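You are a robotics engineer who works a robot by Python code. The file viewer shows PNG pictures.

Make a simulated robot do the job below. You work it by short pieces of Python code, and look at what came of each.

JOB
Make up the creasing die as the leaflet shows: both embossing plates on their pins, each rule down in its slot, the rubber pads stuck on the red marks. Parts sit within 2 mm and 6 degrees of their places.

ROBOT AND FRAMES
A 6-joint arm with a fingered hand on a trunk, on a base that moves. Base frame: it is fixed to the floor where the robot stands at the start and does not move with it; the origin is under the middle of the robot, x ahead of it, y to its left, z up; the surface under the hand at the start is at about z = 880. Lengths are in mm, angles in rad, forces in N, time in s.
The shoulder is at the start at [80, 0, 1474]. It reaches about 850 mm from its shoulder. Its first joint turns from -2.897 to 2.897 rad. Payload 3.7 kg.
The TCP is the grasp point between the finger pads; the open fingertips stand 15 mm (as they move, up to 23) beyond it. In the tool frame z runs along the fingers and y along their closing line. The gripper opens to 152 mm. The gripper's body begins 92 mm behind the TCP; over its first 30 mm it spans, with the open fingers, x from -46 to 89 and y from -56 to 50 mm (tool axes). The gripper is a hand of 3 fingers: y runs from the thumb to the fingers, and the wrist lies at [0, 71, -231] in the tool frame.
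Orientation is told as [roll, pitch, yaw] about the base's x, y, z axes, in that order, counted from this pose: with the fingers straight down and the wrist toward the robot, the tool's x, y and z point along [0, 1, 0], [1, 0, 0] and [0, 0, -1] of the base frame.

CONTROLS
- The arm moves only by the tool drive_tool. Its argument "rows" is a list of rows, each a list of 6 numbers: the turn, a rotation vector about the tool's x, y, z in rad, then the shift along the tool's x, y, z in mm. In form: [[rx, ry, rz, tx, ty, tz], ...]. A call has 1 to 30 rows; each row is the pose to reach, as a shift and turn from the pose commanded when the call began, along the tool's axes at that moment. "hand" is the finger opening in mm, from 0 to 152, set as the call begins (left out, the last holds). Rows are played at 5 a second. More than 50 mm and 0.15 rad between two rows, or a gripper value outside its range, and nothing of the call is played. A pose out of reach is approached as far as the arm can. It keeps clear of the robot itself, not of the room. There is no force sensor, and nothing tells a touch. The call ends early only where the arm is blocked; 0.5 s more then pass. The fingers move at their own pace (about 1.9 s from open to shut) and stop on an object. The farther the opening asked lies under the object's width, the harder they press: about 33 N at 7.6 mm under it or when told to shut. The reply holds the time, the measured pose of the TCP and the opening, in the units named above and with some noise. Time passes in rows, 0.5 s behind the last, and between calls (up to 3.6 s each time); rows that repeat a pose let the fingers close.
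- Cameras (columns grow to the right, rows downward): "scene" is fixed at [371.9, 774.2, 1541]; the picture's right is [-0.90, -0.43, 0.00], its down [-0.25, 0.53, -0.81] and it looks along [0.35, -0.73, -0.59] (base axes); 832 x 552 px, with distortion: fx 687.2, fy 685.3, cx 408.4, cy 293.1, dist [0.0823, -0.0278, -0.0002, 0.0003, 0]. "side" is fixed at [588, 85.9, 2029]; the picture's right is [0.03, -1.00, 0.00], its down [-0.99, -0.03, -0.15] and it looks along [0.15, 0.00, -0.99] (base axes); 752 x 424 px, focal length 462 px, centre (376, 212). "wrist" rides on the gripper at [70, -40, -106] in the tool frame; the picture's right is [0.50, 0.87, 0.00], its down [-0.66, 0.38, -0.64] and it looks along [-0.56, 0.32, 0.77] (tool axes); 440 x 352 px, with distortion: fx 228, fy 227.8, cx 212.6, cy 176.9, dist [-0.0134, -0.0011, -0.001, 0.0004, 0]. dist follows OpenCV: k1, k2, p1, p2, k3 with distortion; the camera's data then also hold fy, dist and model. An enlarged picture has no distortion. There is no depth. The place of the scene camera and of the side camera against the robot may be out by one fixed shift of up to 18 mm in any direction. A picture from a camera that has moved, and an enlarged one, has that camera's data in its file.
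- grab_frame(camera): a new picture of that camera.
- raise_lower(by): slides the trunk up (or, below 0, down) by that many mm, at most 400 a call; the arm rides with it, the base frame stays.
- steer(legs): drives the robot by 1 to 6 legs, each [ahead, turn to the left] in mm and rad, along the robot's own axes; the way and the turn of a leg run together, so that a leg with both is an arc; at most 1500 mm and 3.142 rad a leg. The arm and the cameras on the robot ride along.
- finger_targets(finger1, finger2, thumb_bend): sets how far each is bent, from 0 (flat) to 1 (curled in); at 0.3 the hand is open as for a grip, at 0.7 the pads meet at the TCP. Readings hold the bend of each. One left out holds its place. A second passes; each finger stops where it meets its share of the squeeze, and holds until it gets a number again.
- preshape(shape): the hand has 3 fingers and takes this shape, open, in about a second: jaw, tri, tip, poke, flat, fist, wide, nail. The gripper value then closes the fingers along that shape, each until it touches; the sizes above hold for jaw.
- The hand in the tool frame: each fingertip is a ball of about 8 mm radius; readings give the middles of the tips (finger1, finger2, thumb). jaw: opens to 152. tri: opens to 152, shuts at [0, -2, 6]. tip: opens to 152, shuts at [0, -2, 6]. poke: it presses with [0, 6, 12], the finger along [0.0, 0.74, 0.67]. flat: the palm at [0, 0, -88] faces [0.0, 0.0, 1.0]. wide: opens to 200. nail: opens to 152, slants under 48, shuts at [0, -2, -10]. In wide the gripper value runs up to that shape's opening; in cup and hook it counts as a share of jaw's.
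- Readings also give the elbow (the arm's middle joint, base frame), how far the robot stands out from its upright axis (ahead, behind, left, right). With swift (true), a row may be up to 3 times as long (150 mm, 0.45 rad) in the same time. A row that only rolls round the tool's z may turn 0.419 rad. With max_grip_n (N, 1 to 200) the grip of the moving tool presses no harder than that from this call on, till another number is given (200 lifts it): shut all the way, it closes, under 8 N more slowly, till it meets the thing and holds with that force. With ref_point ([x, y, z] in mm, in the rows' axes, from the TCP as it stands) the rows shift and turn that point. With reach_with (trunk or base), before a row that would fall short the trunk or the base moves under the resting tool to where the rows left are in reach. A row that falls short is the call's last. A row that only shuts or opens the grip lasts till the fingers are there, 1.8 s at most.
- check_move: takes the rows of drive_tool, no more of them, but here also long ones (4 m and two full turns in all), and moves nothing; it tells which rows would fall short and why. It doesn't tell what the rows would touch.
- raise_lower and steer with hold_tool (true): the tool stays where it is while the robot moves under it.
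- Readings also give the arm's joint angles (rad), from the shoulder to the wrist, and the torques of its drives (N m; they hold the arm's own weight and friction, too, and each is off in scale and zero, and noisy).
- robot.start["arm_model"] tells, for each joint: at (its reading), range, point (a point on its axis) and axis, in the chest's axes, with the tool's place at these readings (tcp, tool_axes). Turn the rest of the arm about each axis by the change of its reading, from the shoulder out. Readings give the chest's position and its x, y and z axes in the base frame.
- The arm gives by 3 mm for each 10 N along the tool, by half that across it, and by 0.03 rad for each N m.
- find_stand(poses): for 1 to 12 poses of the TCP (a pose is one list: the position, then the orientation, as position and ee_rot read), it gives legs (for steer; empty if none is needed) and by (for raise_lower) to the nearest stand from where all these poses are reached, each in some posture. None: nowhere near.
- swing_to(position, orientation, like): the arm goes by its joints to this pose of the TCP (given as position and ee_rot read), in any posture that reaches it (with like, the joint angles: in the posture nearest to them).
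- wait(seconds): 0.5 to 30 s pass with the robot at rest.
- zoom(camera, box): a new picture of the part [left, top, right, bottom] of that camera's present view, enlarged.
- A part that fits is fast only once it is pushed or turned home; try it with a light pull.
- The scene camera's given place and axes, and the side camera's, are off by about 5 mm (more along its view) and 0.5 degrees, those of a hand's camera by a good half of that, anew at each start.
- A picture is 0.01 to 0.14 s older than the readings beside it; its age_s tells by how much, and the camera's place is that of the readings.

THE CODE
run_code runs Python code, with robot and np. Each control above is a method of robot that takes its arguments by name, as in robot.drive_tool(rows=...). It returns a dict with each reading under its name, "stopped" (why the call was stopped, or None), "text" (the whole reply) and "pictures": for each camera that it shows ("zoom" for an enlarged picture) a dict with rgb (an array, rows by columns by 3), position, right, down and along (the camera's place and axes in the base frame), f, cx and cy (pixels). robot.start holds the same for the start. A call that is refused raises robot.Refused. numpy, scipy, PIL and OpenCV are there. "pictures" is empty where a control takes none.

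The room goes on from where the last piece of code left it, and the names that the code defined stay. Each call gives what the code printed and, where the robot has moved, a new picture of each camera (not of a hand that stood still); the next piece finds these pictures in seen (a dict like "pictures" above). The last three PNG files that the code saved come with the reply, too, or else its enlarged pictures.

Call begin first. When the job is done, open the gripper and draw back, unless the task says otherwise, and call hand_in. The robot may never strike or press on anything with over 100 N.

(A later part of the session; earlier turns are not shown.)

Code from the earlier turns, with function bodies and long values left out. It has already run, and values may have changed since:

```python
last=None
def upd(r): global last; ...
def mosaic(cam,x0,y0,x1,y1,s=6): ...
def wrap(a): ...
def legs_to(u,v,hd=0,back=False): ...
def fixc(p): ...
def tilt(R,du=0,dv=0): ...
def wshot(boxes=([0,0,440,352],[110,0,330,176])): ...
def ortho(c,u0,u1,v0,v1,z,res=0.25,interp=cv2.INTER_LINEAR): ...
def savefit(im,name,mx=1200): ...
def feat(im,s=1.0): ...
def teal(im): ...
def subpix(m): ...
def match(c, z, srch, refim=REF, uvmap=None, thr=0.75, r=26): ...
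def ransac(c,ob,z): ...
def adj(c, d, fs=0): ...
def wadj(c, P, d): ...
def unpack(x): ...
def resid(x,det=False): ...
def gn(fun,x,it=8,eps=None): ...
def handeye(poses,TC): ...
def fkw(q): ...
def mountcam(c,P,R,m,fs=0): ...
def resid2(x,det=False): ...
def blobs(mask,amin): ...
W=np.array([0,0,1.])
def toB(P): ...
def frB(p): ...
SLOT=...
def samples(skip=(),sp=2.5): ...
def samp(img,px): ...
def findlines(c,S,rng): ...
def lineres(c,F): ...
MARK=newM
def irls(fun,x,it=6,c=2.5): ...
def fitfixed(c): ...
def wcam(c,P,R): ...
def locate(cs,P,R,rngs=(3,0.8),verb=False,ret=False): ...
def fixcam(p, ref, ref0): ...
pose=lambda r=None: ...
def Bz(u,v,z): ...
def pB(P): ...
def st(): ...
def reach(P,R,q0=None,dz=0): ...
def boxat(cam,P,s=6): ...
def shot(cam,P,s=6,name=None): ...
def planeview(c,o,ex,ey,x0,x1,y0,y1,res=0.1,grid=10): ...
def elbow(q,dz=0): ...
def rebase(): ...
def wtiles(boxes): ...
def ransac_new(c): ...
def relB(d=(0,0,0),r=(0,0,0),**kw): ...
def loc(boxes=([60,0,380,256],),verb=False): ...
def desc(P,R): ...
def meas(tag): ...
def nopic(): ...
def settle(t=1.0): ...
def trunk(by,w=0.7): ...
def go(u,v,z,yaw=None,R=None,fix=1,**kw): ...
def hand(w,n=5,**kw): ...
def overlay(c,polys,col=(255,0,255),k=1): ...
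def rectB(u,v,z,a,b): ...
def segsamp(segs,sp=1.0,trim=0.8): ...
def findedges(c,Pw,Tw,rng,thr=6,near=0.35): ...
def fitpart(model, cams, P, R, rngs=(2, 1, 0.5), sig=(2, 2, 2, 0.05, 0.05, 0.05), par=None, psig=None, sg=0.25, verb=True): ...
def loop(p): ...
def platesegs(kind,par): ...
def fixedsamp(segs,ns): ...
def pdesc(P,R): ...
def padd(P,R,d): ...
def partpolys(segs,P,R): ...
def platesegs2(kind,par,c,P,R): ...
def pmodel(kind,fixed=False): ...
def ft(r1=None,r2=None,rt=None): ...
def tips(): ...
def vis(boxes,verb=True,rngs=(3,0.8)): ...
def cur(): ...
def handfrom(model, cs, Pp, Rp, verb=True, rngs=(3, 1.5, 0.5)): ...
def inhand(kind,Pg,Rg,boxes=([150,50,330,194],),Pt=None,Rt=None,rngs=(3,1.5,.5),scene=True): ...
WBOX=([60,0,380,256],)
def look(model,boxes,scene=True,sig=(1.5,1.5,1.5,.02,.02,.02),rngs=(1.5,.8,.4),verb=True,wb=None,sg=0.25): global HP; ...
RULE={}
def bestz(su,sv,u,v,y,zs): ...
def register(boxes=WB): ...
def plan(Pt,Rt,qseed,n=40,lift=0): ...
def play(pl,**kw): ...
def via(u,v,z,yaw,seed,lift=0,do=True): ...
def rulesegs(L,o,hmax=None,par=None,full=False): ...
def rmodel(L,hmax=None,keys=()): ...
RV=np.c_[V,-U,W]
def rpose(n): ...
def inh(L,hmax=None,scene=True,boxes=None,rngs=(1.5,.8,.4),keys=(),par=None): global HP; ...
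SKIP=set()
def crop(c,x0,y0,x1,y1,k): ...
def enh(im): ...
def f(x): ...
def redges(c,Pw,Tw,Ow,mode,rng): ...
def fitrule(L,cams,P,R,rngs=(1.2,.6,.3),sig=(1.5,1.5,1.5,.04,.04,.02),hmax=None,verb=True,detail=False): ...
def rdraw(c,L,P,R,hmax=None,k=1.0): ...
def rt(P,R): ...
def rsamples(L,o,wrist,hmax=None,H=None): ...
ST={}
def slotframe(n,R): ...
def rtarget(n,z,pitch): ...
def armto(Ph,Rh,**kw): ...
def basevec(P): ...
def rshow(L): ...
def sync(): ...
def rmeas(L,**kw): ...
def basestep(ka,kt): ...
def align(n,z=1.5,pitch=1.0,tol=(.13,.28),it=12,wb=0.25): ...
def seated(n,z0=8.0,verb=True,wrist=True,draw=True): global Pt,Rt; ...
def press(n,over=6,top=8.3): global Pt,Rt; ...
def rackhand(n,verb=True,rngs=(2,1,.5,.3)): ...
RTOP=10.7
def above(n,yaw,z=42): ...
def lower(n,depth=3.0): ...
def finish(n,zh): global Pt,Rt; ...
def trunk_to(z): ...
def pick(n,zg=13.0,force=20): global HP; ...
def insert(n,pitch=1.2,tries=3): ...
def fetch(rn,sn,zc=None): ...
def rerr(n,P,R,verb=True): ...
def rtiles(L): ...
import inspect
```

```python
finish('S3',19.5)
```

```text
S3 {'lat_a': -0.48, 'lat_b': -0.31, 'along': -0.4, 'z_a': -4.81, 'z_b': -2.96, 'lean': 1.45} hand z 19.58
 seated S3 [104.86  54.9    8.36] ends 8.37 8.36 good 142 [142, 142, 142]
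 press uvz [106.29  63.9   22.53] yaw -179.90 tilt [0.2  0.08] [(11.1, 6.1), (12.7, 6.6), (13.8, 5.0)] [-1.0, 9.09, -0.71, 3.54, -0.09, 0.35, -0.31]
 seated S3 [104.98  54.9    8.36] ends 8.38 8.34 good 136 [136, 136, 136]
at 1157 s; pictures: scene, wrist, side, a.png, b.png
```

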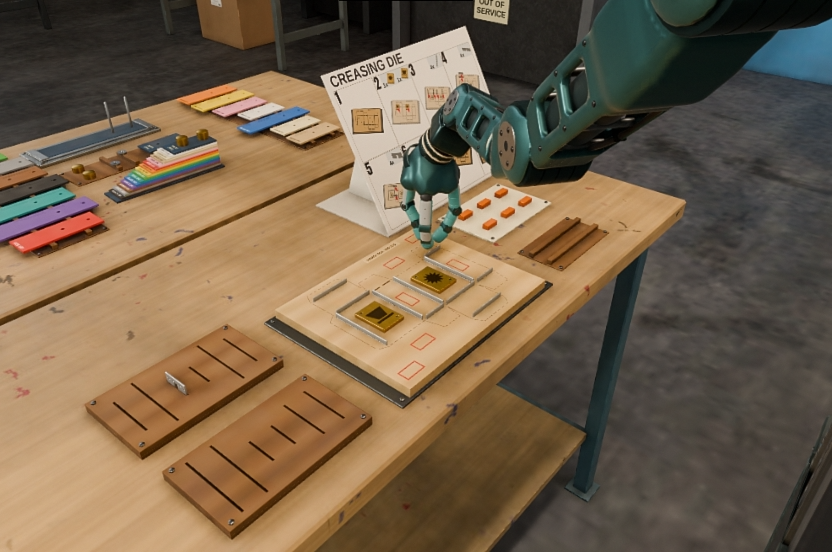

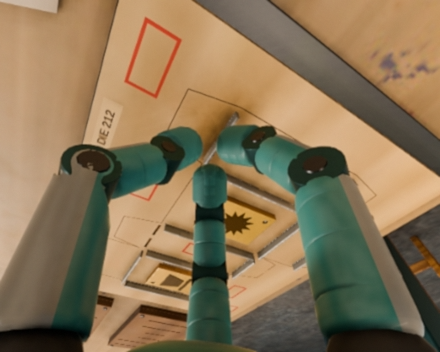

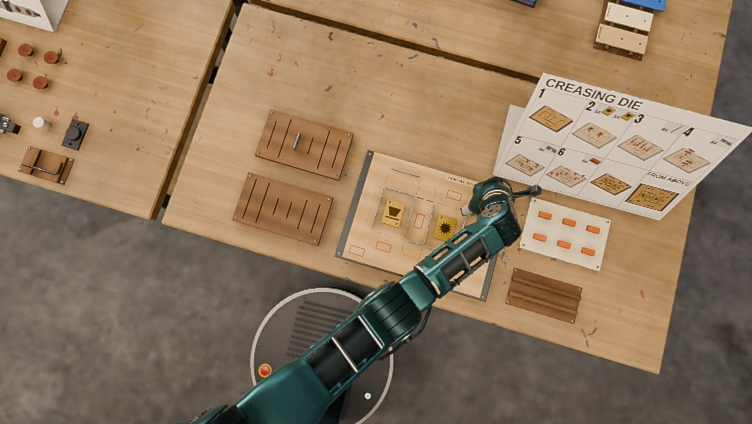

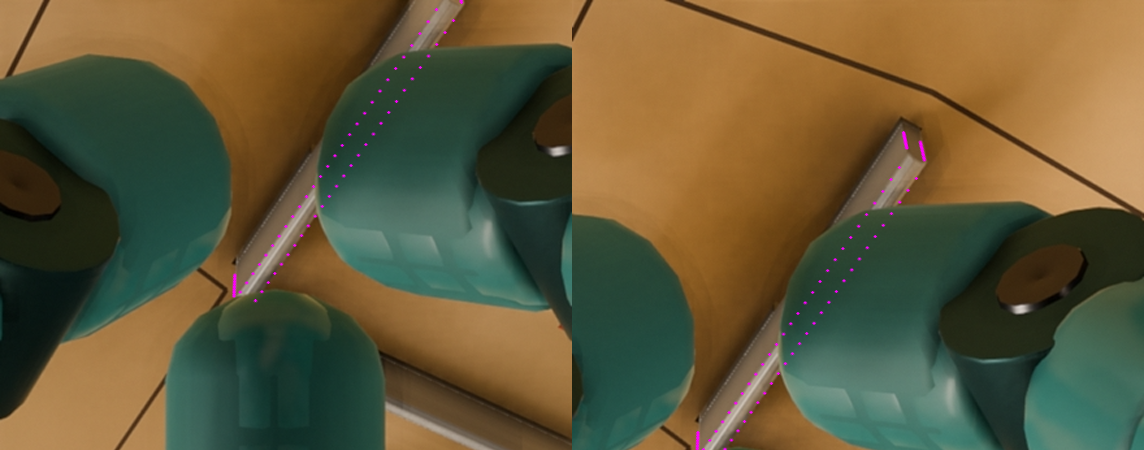

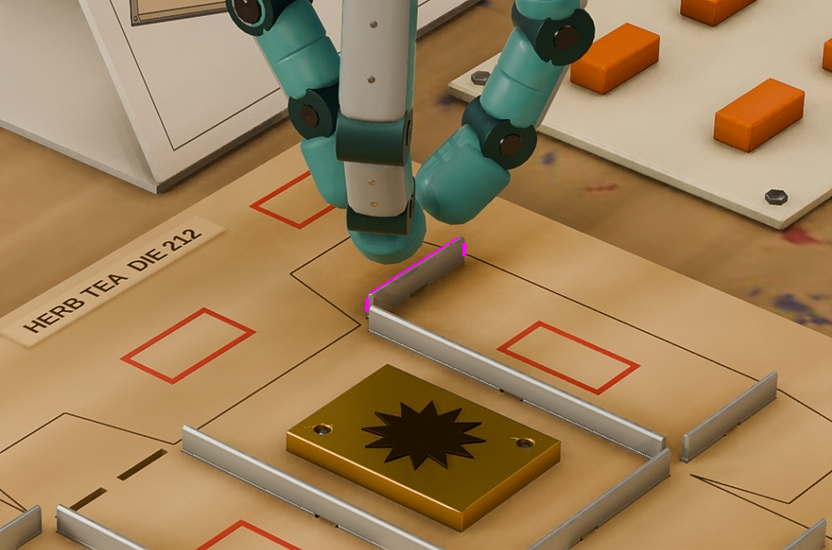

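```python
fetch('F3','S1',1390)
```

```text
plan: margin 0.38 max tilt 1.4 end [-0.17  0.41  0.    1.42  0.68 -1.63  1.92]
  hand [-367.21  106.03   37.05] cur [-366.39  105.01   34.86] good 44
  hand [-366.69  105.54   30.2 ] cur [-364.73  103.75   26.53] good 43
  hand [-365.46  103.5     9.9 ] cur [-364.85  103.62    9.71] good 56
Traceback (most recent call last):
  File "code99", line 1, in <module>
    fetch('F3','S1',1390)
    ~~~~~^^^^^^^^^^^^^^^^
  File "code88", line 5, in fetch
    via(u+3,0,62,-90,-90,lift=5); trunk_to(zc or 1390); pick(rn); go(u+3,0,62,-90,fix=0); trunk_to(1460)
                                                        ~~~~^^^^
  File "code86", line 12, in pick
    trunk(e[2]); Ph,Rh,g_=rackhand(n); e=tg-pB(Ph); assert np.abs(e).max()<2,e
                                                           ^^^^^^^^^^^^^^^^^
AssertionError: [-1.1407  1.502   3.1002]
at 1174 s; pictures: scene, wrist, side, 2070_zoom.png, 2073_zoom.png, 2076_zoom.png
```

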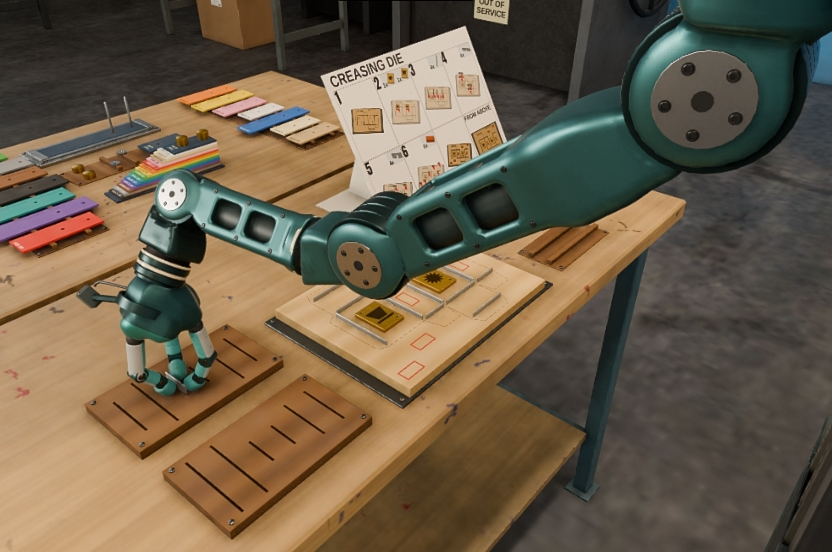

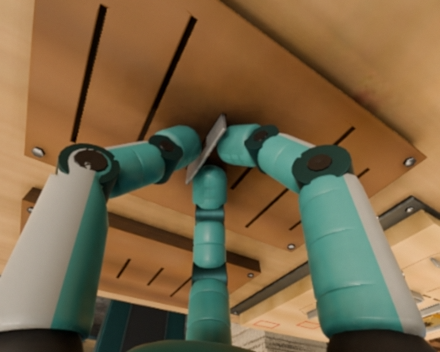

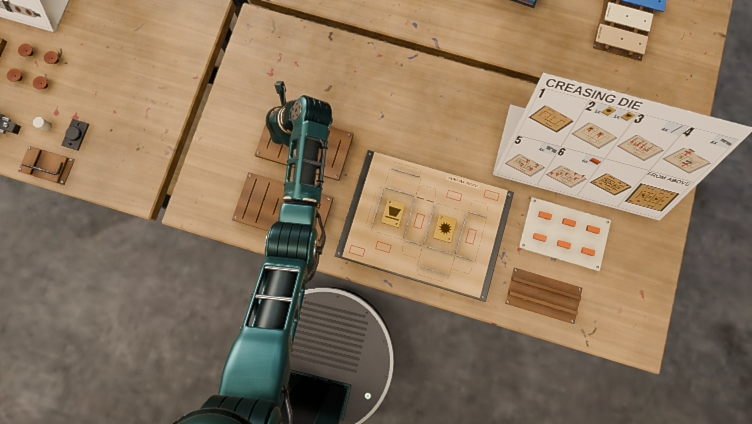

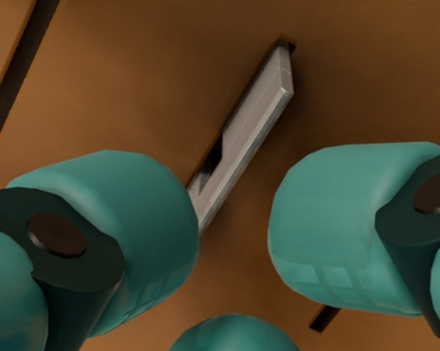

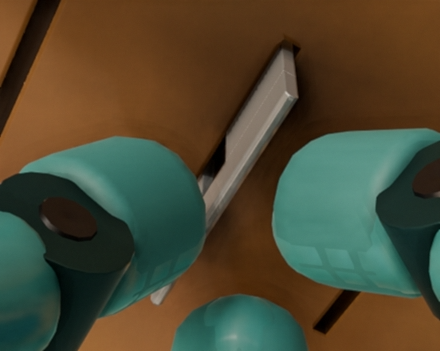

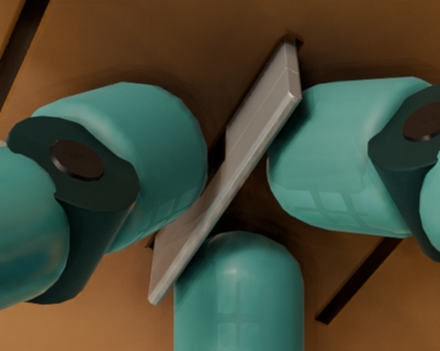

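```python
n='F3'; u,v,L=RULE[n]; tg=np.array([u+3.4,v,13.0])
print(tips(), last['joint torques'])
trunk(3.0); Ph,Rh,g_=rackhand(n); e=tg-pB(Ph); print(e)
for i in range(4):
    if abs(e[0])<.7 and abs(e[1])<1.0 and abs(e[2])<1.0: break
    relB(e); settle(); Ph,Rh,g_=rackhand(n); e=tg-pB(Ph); print(e)
savefit(rdraw(*ST['rack'],14,k=1.5),'c.png')
```

```text
[(14.7, 5.4), (14.3, 6.1), (15.0, 5.7)] [-0.83, 13.28, -0.76, 4.77, 0.52, 0.33, -0.31]
  hand [-366.04  104.43   13.61] cur [-364.99  103.69   12.18] good 58
[-0.5632  0.566  -0.6055]
at 1175 s; pictures: scene, wrist, side, c.png
```

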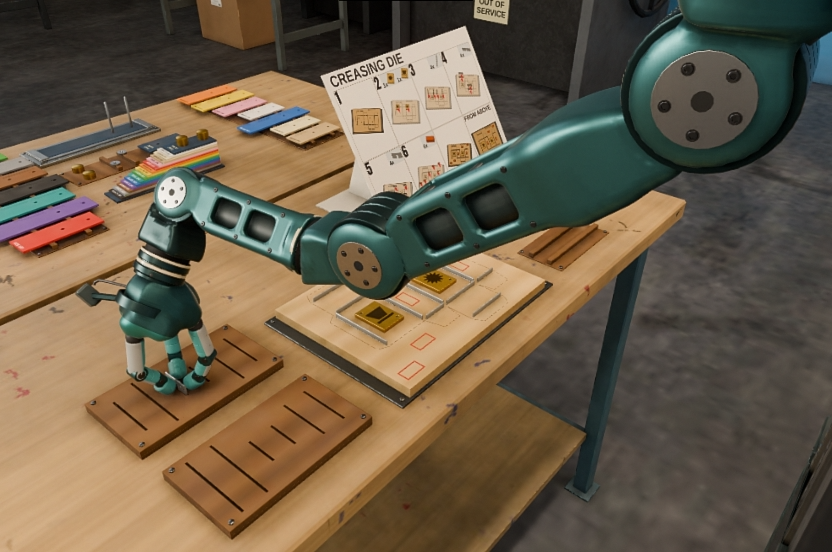

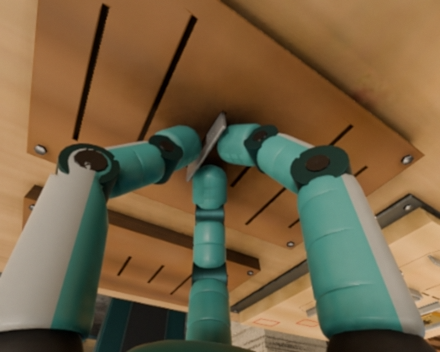

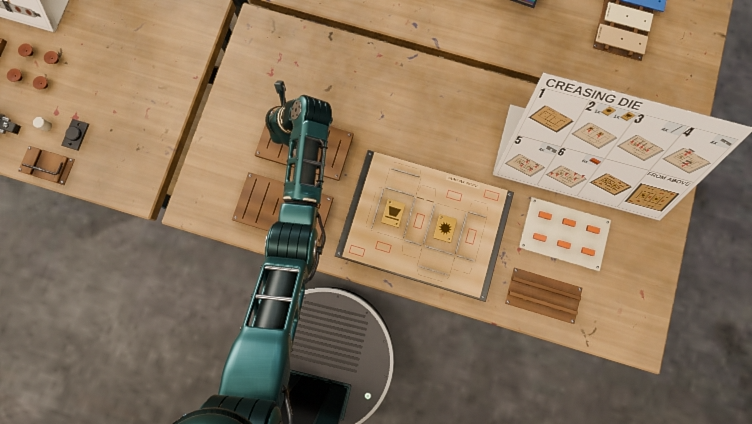

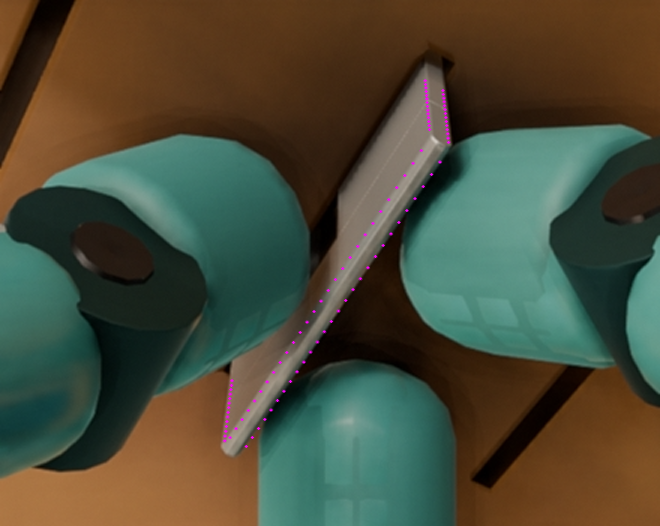

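```python
hand(0,n=6,max_grip_n=20); print(tips())
HP=(Rh.T@(Bz(u,v,RTOP)-Ph)-[0,0,0.3],Rh.T@RV)
trunk(10); relB((0,0,22),step=8); settle(); print(tips())
go(u+3,0,62,-90,fix=0); trunk_to(1460)
su,sv=SLOT['S1'][:2]
print(HP[0]); via(su,sv-3,60,180,180,lift=8); above('S1',180,z=44)
```

```text
[(6.4, 5.8), (6.5, 5.1), (9.6, 6.4)]
[(6.4, 5.8), (6.5, 5.1), (9.6, 6.4)]
[ 0.5721 -3.9816  2.5791]
plan: margin 0.29 max tilt 3.5 end [ 0.46  0.43  0.    1.38  0.28 -1.17  2.71]
 multi [53, 52, 56, 55, 56]
 rulefit n [41, 5, 29] good [34, 1, 19] med 1.20 sd [0.02 0.03 0.03] [0.15 0.06 0.04]
 in tool [ 1.53 -4.05  1.49] [ 3.9  -4.99  0.1 ] [ 3.48 -5.57 23.75]
  S1 {'lat_a': 3.05, 'lat_b': 3.11, 'along': 2.5, 'z_a': 22.19, 'z_b': 18.56, 'lean': -3.82} hand z 44.14
 rulefit n [53, 6, 30] good [35, 5, 15] med 2.05 sd [0.02 0.02 0.03] [0.11 0.05 0.03]
 in tool [ 1.46 -3.81  1.97] [ 4.12 -4.37  0.21] [ 3.16 -5.42 24.25]
  S1 {'lat_a': 0.41, 'lat_b': 0.34, 'along': -0.2, 'z_a': 6.94, 'z_b': 7.96, 'lean': -0.48} hand z 32.19
at 1194 s; pictures: scene, wrist, side, a.png, b.png
```

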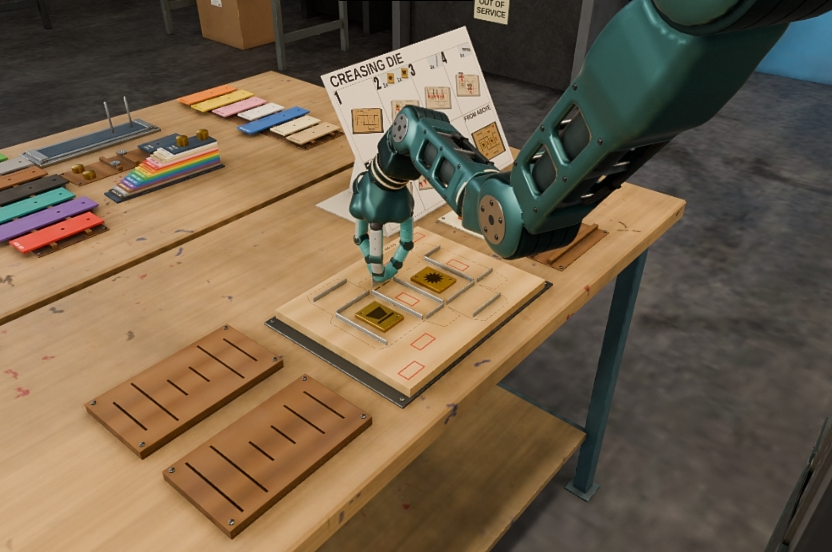

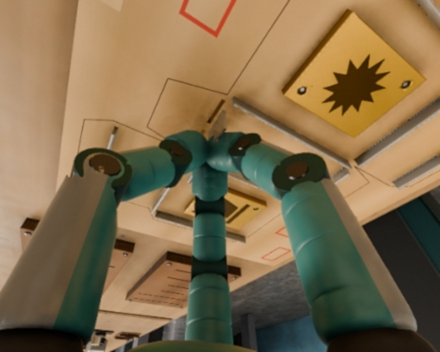

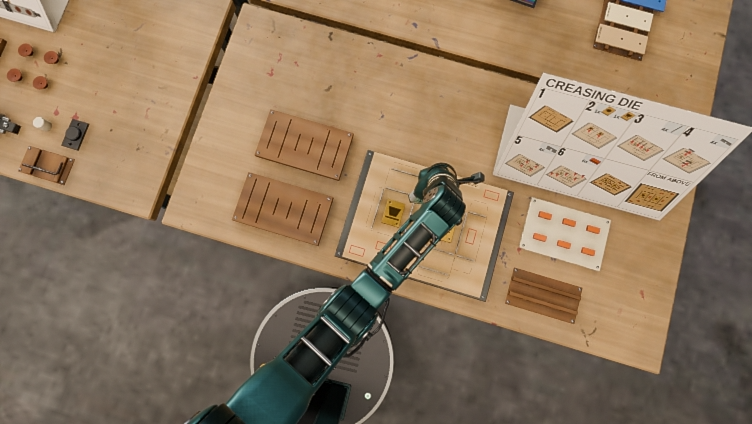

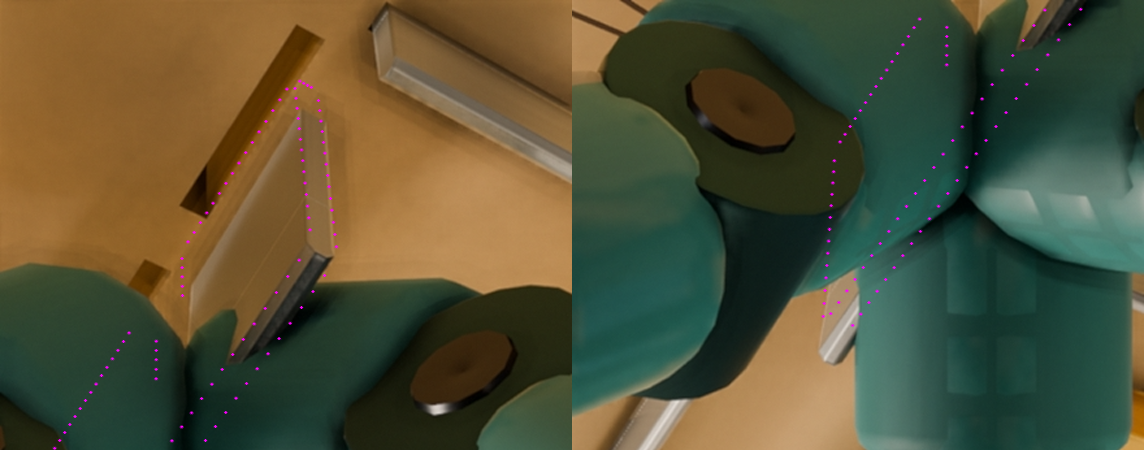

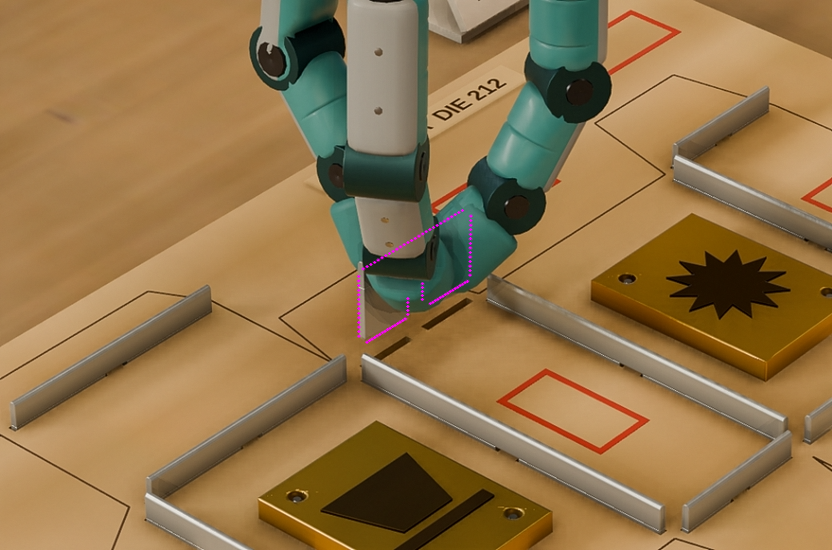

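```python
from scipy.spatial.transform import Rotation as Rot_
L=SLOT['S1'][3]
cs=wtiles(WBOX); Pt,Rt=locate(cs,*cur(),rngs=(2.5,0.7),verb=False)
P,R=Pt+Rt@HP[0],Rt@HP[1]
cams=[wcam(c,Pt,Rt) for c in wtiles(rtiles(L))]+[shot('scene',P-12*W)]
o=[]
R0_=np.diag([1.,-1,-1])
for rx in (-2,0,2,4):
  for ry in (-3,0):
    for z in (0,1.3):
        Rh_=Rot_.from_rotvec(np.radians([rx,ry,-.3])).as_matrix()@R0_
        a=fitrule(L,cams,Pt+Rt@np.array([0.3,-3.8,z]),Rt@Rh_,rngs=(2,1.2,.6,.3),verb=False); o.append(a); print(rx,ry,z,a[2],*rt(a[0],a[1]))
P,R=max(o,key=lambda a:a[2])[:2]; HP=(Rt.T@(P-Pt),Rt.T@R)
P,R=rmeas(L); rerr('S1',P,R); rshow(L)
```

```text
-2 -3 0 92 [ 0.86 -3.72  1.18] [-0.87 -0.48  0.41] [ 1.05 -3.38 23.58]
-2 -3 1.3 92 [ 0.86 -3.72  1.18] [-0.87 -0.48  0.41] [ 1.05 -3.38 23.57]
-2 0 0 92 [ 0.9  -3.71  1.2 ] [-0.88 -0.32  0.38] [ 1.03 -3.37 23.6 ]
-2 0 1.3 93 [ 0.88 -3.71  1.19] [-0.88 -0.4   0.4 ] [ 1.04 -3.37 23.59]
0 -3 0 92 [ 0.86 -3.72  1.18] [-0.87 -0.48  0.4 ] [ 1.05 -3.38 23.58]
0 -3 1.3 92 [ 0.86 -3.72  1.18] [-0.87 -0.47  0.41] [ 1.05 -3.38 23.58]
0 0 0 92 [ 0.86 -3.72  1.18] [-0.87 -0.48  0.41] [ 1.05 -3.38 23.57]
0 0 1.3 92 [ 0.86 -3.72  1.18] [-0.87 -0.48  0.41] [ 1.05 -3.38 23.58]
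2 -3 0 43 [ 0.42 -3.06  2.65] [4.7  1.55 0.24] [-0.19 -4.89 24.97]
2 -3 1.3 41 [ 0.51 -3.05  3.04] [ 4.67  3.11 -0.64] [-0.69 -4.88 25.33]
2 0 0 92 [ 0.86 -3.72  1.18] [-0.87 -0.48  0.41] [ 1.05 -3.38 23.57]
2 0 1.3 50 [ 1.38 -3.78  2.06] [ 4.07 -4.33  0.28] [ 3.06 -5.37 24.34]
4 -3 0 51 [-0.45 -3.86  0.5 ] [ 3.9  -7.71  2.85] [ 2.52 -5.45 22.64]
4 -3 1.3 42 [ 0.2  -3.12  2.68] [ 4.68  1.42 -0.02] [-0.35 -4.95 25.  ]
4 0 0 49 [ 1.11 -3.26  2.48] [ 4.34 -0.19  0.32] [ 1.18 -4.96 24.81]
4 0 1.3 43 [ 0.51 -3.05  3.06] [ 4.72  3.15 -0.68] [-0.71 -4.9  25.35]
 rulefit n [59, 10, 31] good [57, 7, 27] med 0.75 sd [0.01 0.02 0.03] [0.11 0.04 0.03]
 in tool [ 0.91 -3.75  1.11] [-0.92 -0.38  0.41] [ 1.06 -3.39 23.51]
  S1 {'lat_a': -1.52, 'lat_b': -1.67, 'along': -2.21, 'z_a': 6.56, 'z_b': 10.5, 'lean': 4.56} hand z 32.19
at 1194 s; pictures: a.png, b.png
```

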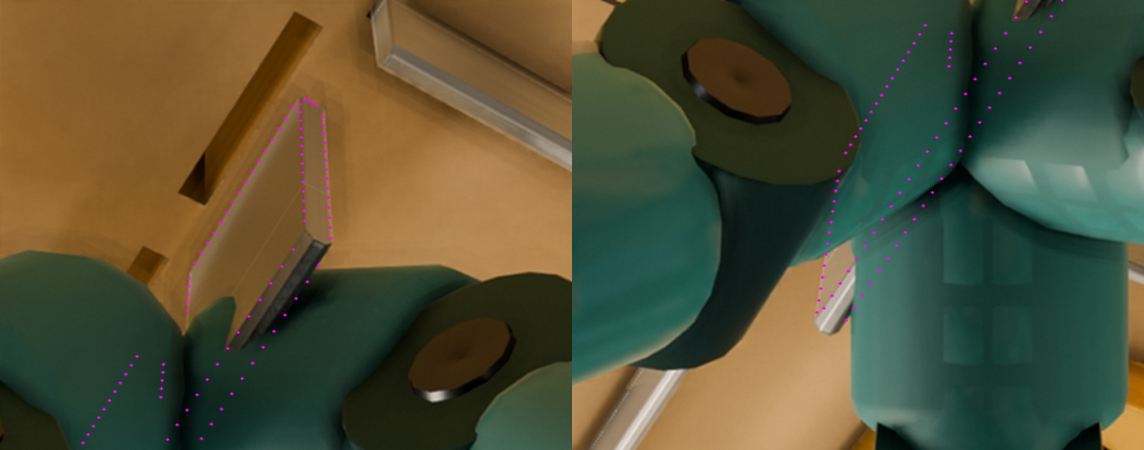

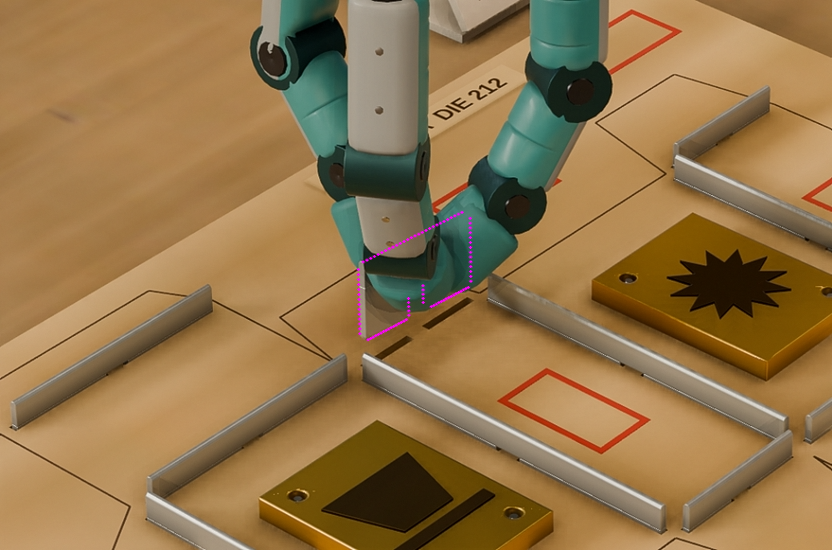

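```python
armto(*rtarget('S1',8,1.0),step=6); P,R=rmeas(L); rerr('S1',P,R)
print(insert('S1',pitch=1.5))
```

```text
rulefit n [61, 11, 30] good [57, 11, 28] med 0.60 sd [0.01 0.02 0.03] [0.11 0.04 0.03]
 in tool [ 1.09 -3.77  1.14] [-0.93 -0.    0.2 ] [ 1.09 -3.4  23.53]
  S1 {'lat_a': -0.5, 'lat_b': -0.43, 'along': -1.15, 'z_a': 6.22, 'z_b': 7.43, 'lean': 0.13} hand z 30.33
  S1 {'lat_a': -0.5, 'lat_b': -0.43, 'along': -1.15, 'z_a': 6.22, 'z_b': 7.43, 'lean': 0.14} hand z 30.33
   arm
  S1 {'lat_a': 0.46, 'lat_b': 0.51, 'along': 0.01, 'z_a': 1.27, 'z_b': 2.21, 'lean': -0.21} hand z 25.22
   arm
  S1 {'lat_a': -0.13, 'lat_b': -0.08, 'along': -0.66, 'z_a': 1.11, 'z_b': 2.05, 'lean': -0.18} hand z 25.06
   arm
  S1 {'lat_a': -0.06, 'lat_b': -0.01, 'along': -0.59, 'z_a': 1.99, 'z_b': 2.91, 'lean': -0.2} hand z 25.93
   arm
  S1 {'lat_a': -1.54, 'lat_b': -1.48, 'along': 0.75, 'z_a': 1.85, 'z_b': 2.79, 'lean': -0.17} hand z 25.80
   arm
  S1 {'lat_a': 0.69, 'lat_b': 0.75, 'along': 0.3, 'z_a': 1.77, 'z_b': 2.69, 'lean': -0.18} hand z 25.71
   arm
  S1 {'lat_a': -0.29, 'lat_b': -0.23, 'along': -0.21, 'z_a': 1.09, 'z_b': 2.04, 'lean': -0.17} hand z 25.05
   arm
  S1 {'lat_a': -0.68, 'lat_b': -0.63, 'along': -0.62, 'z_a': 1.6, 'z_b': 2.52, 'lean': -0.2} hand z 25.54
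   arm
  S1 {'lat_a': -0.43, 'lat_b': -0.38, 'along': -0.28, 'z_a': 1.46, 'z_b': 2.39, 'lean': -0.2} hand z 25.40
   arm
  S1 {'lat_a': -0.21, 'lat_b': -0.15, 'along': 0.04, 'z_a': 1.02, 'z_b': 1.94, 'lean': -0.22} hand z 24.96
   arm
  S1 {'lat_a': -0.11, 'lat_b': -0.06, 'along': 0.14, 'z_a': 1.89, 'z_b': 2.82, 'lean': -0.22} hand z 25.84
 rulefit n [61, 10, 28] good [59, 10, 26] med 0.72 sd [0.01 0.02 0.03] [0.11 0.05 0.03]
 in tool [ 1.01 -3.75  1.3 ] [-1.08 -0.17  0.25] [ 1.08 -3.32 23.7 ]
  S1 {'lat_a': -0.17, 'lat_b': -0.15, 'along': 0.12, 'z_a': 1.79, 'z_b': 2.59, 'lean': -0.07} hand z 25.84
 rulefit n [34, 14, 16] good [34, 14, 15] med 0.49 sd [0.02 0.04 0.06] [0.22 0.15 0.03]
 in tool [ 1.24 -3.98  0.51] [-2.07  0.96  0.17] [ 0.87 -3.17 22.89]
  S1 {'lat_a': -0.31, 'lat_b': -0.23, 'along': 0.03, 'z_a': -3.37, 'z_b': -1.72, 'lean': 0.96} hand z 20.30
   hand short by -0.25
True
at 1213 s; pictures: scene, wrist, side, a.png, b.png
```

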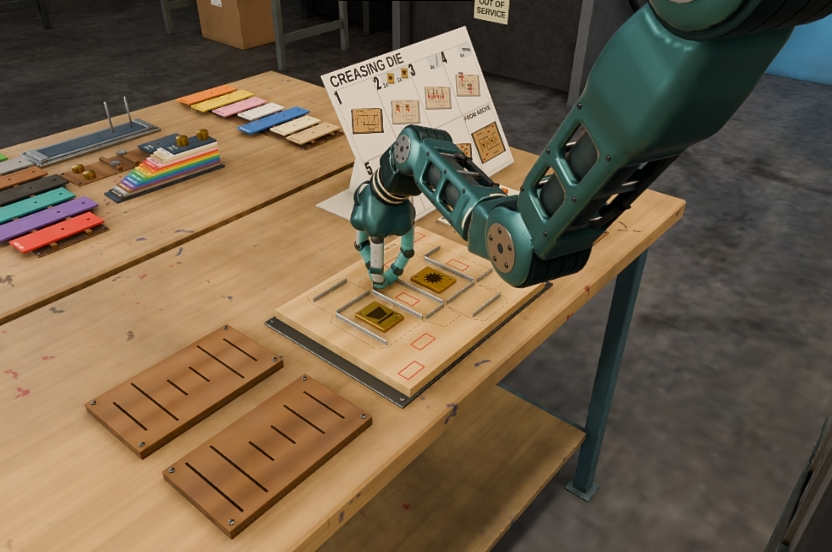

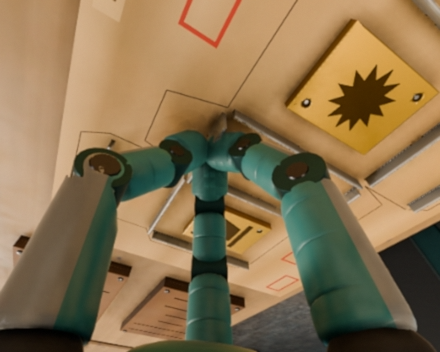

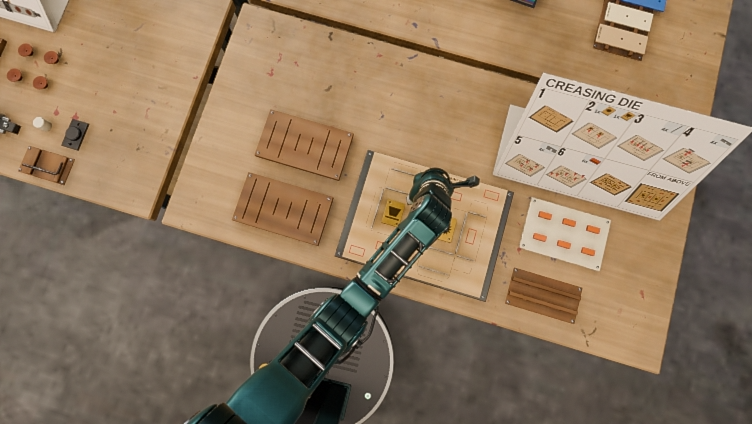

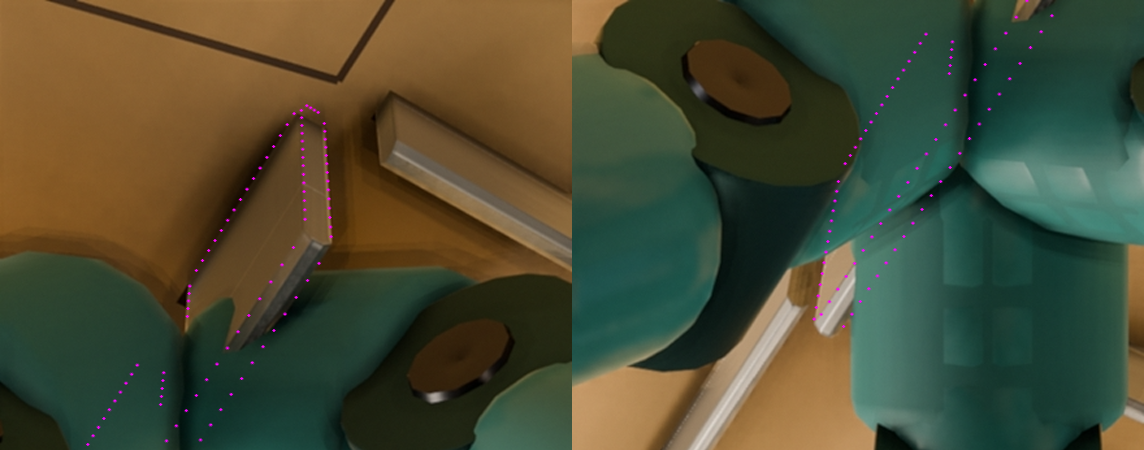

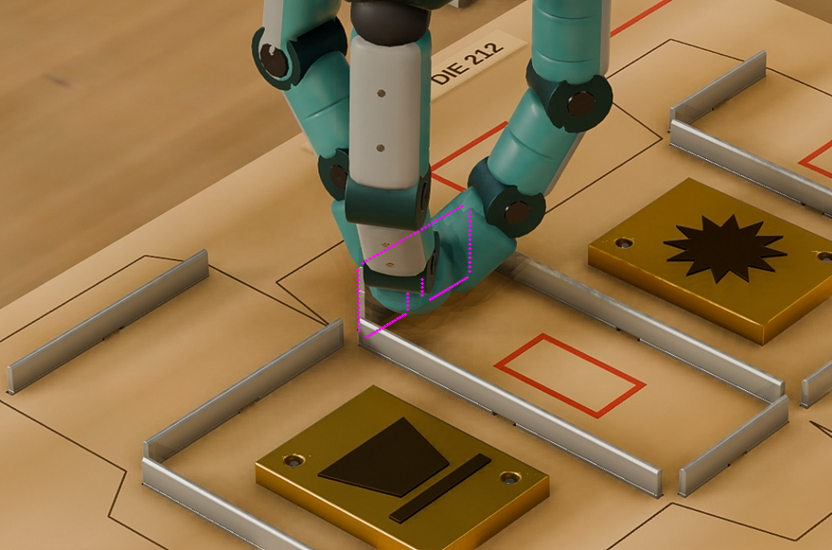

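```python
finish('S1',19.25)
```

```text
S1 {'lat_a': -0.4, 'lat_b': -0.25, 'along': -0.1, 'z_a': -4.65, 'z_b': -2.71, 'lean': 1.19} hand z 19.17
 seated S1 [-25.23  54.84   8.37] ends 8.34 8.39 good 138 [138, 138, 138]
 press uvz [-24.34  63.13  22.27] yaw -179.72 tilt [-0.03 -0.05] [(12.7, 6.2), (11.9, 6.6), (13.1, 6.5)] [-1.65, 6.99, -0.7, 3.58, -0.07, 0.53, -0.31]
 seated S1 [-25.26  54.85   8.37] ends 8.36 8.39 good 129 [129, 129, 129]
at 1225 s; pictures: scene, wrist, side, a.png, b.png
```

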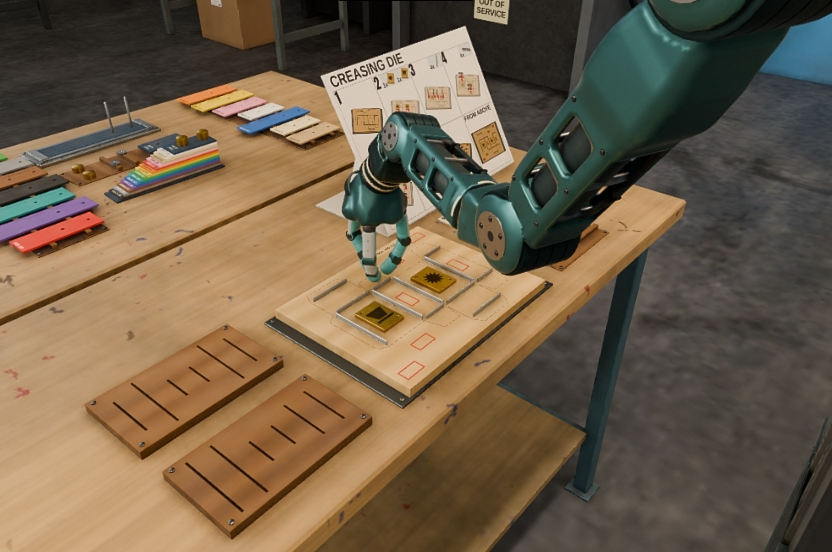

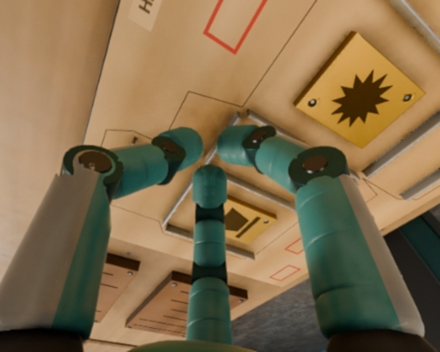

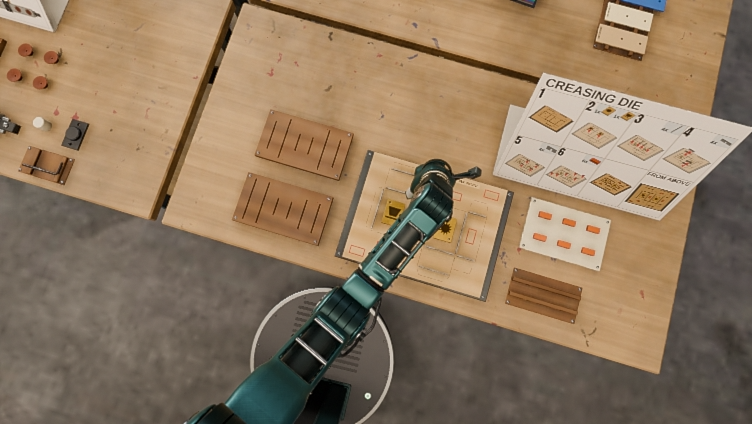

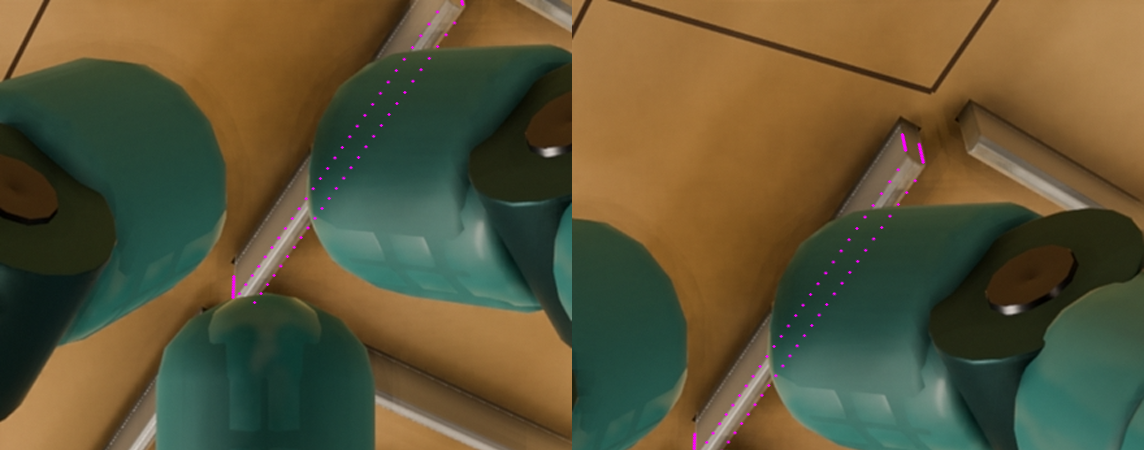

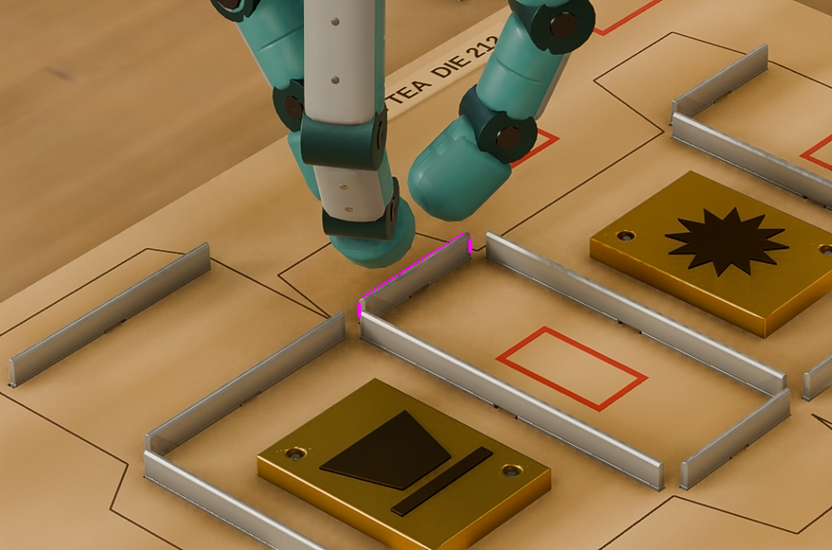

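```python
relB((0,0,60)); settle()
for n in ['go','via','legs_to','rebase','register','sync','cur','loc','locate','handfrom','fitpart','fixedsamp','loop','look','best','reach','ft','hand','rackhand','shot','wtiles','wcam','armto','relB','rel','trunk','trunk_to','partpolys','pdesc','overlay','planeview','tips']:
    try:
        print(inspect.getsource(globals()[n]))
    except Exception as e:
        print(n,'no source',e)
print(WBOX,SKIP,MARK)
```

```text
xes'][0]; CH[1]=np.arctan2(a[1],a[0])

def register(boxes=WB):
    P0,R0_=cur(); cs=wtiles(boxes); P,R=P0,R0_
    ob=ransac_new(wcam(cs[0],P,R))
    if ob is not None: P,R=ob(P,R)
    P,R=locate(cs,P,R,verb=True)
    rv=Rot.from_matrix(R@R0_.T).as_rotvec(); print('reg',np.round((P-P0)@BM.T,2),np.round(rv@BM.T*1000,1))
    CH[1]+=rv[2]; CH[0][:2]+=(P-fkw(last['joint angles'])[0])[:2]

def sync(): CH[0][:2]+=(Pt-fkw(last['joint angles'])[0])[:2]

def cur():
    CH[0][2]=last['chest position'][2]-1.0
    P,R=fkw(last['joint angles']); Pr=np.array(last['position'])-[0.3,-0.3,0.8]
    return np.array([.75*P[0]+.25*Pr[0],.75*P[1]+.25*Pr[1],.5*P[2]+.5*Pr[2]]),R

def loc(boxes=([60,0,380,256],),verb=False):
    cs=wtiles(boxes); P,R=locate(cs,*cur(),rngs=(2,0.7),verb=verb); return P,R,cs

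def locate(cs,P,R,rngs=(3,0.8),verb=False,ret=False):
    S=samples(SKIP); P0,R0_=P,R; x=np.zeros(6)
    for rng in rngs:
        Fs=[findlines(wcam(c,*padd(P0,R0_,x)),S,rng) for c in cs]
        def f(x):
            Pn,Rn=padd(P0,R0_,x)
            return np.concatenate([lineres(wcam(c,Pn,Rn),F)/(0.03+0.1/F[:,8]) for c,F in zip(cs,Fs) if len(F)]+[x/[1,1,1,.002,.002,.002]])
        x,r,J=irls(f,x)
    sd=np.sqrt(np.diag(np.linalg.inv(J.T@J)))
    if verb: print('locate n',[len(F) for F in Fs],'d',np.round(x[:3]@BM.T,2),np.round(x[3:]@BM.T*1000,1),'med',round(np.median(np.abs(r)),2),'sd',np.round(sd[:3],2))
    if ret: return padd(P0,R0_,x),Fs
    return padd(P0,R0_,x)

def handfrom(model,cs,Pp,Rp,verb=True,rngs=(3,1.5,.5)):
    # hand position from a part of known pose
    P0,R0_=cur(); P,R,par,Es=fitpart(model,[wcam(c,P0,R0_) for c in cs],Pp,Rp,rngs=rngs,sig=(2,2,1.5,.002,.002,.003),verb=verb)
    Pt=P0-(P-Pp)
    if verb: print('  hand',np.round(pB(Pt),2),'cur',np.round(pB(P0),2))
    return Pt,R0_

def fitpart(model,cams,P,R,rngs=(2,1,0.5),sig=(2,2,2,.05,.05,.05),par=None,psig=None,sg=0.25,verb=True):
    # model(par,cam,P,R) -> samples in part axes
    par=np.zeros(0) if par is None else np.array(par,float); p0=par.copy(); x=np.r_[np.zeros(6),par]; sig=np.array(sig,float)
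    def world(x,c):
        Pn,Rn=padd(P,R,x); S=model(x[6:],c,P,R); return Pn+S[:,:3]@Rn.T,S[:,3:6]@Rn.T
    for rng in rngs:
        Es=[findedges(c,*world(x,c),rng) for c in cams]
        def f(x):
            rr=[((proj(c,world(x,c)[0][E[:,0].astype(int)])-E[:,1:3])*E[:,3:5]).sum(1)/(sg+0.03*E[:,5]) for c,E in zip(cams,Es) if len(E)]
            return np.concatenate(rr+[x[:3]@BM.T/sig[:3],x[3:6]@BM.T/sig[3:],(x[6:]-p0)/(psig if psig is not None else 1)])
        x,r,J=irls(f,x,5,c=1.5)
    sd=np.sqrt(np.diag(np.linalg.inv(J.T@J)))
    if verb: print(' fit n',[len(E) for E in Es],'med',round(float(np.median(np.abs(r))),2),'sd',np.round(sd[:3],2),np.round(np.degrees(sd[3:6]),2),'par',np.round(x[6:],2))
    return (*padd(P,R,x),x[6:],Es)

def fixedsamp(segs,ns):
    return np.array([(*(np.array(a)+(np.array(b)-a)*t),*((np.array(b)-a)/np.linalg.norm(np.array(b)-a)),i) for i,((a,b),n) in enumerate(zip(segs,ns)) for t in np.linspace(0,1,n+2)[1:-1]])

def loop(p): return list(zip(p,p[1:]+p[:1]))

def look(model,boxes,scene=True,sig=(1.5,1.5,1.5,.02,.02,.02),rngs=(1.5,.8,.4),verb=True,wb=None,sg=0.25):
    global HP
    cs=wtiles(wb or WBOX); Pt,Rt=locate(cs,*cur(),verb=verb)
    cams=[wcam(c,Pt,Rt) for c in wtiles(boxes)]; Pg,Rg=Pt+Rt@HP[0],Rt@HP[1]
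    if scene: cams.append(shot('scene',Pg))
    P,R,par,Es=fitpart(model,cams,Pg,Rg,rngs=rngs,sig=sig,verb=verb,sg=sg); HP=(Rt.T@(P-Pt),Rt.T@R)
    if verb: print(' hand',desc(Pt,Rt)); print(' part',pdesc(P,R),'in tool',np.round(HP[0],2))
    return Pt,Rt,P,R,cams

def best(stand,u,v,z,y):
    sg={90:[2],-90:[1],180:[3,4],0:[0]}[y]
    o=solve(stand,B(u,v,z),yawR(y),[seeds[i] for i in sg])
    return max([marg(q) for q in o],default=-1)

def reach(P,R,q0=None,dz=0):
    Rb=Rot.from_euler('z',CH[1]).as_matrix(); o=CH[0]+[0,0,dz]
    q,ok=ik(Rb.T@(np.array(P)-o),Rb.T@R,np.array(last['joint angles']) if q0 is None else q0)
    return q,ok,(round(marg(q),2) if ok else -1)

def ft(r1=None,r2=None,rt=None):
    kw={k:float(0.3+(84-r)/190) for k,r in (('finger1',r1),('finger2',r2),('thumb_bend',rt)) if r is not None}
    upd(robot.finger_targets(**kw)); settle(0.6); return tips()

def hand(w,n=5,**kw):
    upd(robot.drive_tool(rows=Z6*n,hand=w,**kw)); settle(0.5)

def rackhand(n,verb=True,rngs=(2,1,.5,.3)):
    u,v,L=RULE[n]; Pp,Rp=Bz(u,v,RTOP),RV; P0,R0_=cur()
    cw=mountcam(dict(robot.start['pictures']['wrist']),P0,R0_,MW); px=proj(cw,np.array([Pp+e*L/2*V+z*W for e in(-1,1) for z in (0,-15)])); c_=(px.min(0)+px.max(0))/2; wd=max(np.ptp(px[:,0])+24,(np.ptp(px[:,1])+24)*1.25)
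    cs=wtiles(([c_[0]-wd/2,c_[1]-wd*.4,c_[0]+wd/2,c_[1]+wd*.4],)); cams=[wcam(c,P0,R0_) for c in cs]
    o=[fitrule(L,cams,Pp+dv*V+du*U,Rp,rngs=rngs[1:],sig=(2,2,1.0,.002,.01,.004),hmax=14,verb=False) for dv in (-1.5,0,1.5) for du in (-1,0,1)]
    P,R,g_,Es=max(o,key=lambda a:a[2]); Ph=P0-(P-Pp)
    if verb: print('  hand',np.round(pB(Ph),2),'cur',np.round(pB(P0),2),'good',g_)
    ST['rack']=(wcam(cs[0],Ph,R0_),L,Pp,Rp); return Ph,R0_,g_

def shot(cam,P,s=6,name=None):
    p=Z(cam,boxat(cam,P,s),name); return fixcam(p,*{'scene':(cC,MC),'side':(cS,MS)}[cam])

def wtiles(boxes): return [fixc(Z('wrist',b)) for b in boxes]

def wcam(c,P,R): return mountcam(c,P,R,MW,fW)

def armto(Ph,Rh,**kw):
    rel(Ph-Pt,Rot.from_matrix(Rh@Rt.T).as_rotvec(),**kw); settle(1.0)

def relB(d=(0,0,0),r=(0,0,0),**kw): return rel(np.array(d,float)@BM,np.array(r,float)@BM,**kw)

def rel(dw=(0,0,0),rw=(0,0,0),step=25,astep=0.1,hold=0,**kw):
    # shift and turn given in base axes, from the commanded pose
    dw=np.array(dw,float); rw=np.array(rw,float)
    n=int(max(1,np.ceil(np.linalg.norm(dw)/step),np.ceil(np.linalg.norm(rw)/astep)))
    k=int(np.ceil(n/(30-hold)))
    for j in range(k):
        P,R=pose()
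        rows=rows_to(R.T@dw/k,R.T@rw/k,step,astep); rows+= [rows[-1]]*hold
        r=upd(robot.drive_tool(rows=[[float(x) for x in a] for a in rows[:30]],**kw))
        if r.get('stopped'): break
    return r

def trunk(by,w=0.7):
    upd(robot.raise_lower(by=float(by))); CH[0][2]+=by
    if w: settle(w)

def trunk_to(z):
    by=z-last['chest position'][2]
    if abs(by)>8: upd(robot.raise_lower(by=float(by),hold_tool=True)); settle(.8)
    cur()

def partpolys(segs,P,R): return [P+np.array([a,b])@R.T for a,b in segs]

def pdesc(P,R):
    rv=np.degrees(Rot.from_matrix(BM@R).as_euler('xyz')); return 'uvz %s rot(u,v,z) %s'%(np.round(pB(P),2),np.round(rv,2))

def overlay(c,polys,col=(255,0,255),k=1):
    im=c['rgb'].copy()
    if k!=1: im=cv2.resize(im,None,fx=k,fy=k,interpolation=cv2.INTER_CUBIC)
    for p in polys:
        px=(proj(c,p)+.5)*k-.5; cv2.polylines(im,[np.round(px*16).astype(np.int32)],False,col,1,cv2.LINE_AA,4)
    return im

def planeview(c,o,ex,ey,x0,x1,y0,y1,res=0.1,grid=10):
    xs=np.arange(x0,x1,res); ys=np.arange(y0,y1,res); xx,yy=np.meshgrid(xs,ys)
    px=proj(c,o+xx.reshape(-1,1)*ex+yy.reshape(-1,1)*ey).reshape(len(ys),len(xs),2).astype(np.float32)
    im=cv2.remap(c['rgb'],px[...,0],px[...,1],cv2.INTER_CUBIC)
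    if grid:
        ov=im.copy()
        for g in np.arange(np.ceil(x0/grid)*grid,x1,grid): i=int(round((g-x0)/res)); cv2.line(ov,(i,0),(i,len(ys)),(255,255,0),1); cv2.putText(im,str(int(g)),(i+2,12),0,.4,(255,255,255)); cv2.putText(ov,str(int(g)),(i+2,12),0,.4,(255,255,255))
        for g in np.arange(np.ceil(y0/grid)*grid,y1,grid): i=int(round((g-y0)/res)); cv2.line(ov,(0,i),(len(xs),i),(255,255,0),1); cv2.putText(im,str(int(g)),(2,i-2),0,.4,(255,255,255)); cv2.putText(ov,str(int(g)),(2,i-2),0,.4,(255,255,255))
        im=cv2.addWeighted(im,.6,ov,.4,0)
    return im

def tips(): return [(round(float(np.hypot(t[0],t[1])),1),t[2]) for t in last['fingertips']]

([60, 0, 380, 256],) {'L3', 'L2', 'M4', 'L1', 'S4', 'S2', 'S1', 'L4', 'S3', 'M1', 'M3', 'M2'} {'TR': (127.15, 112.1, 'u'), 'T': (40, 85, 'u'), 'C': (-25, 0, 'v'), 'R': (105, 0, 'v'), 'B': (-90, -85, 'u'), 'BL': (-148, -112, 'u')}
at 1227 s; pictures: scene, wrist, side
```

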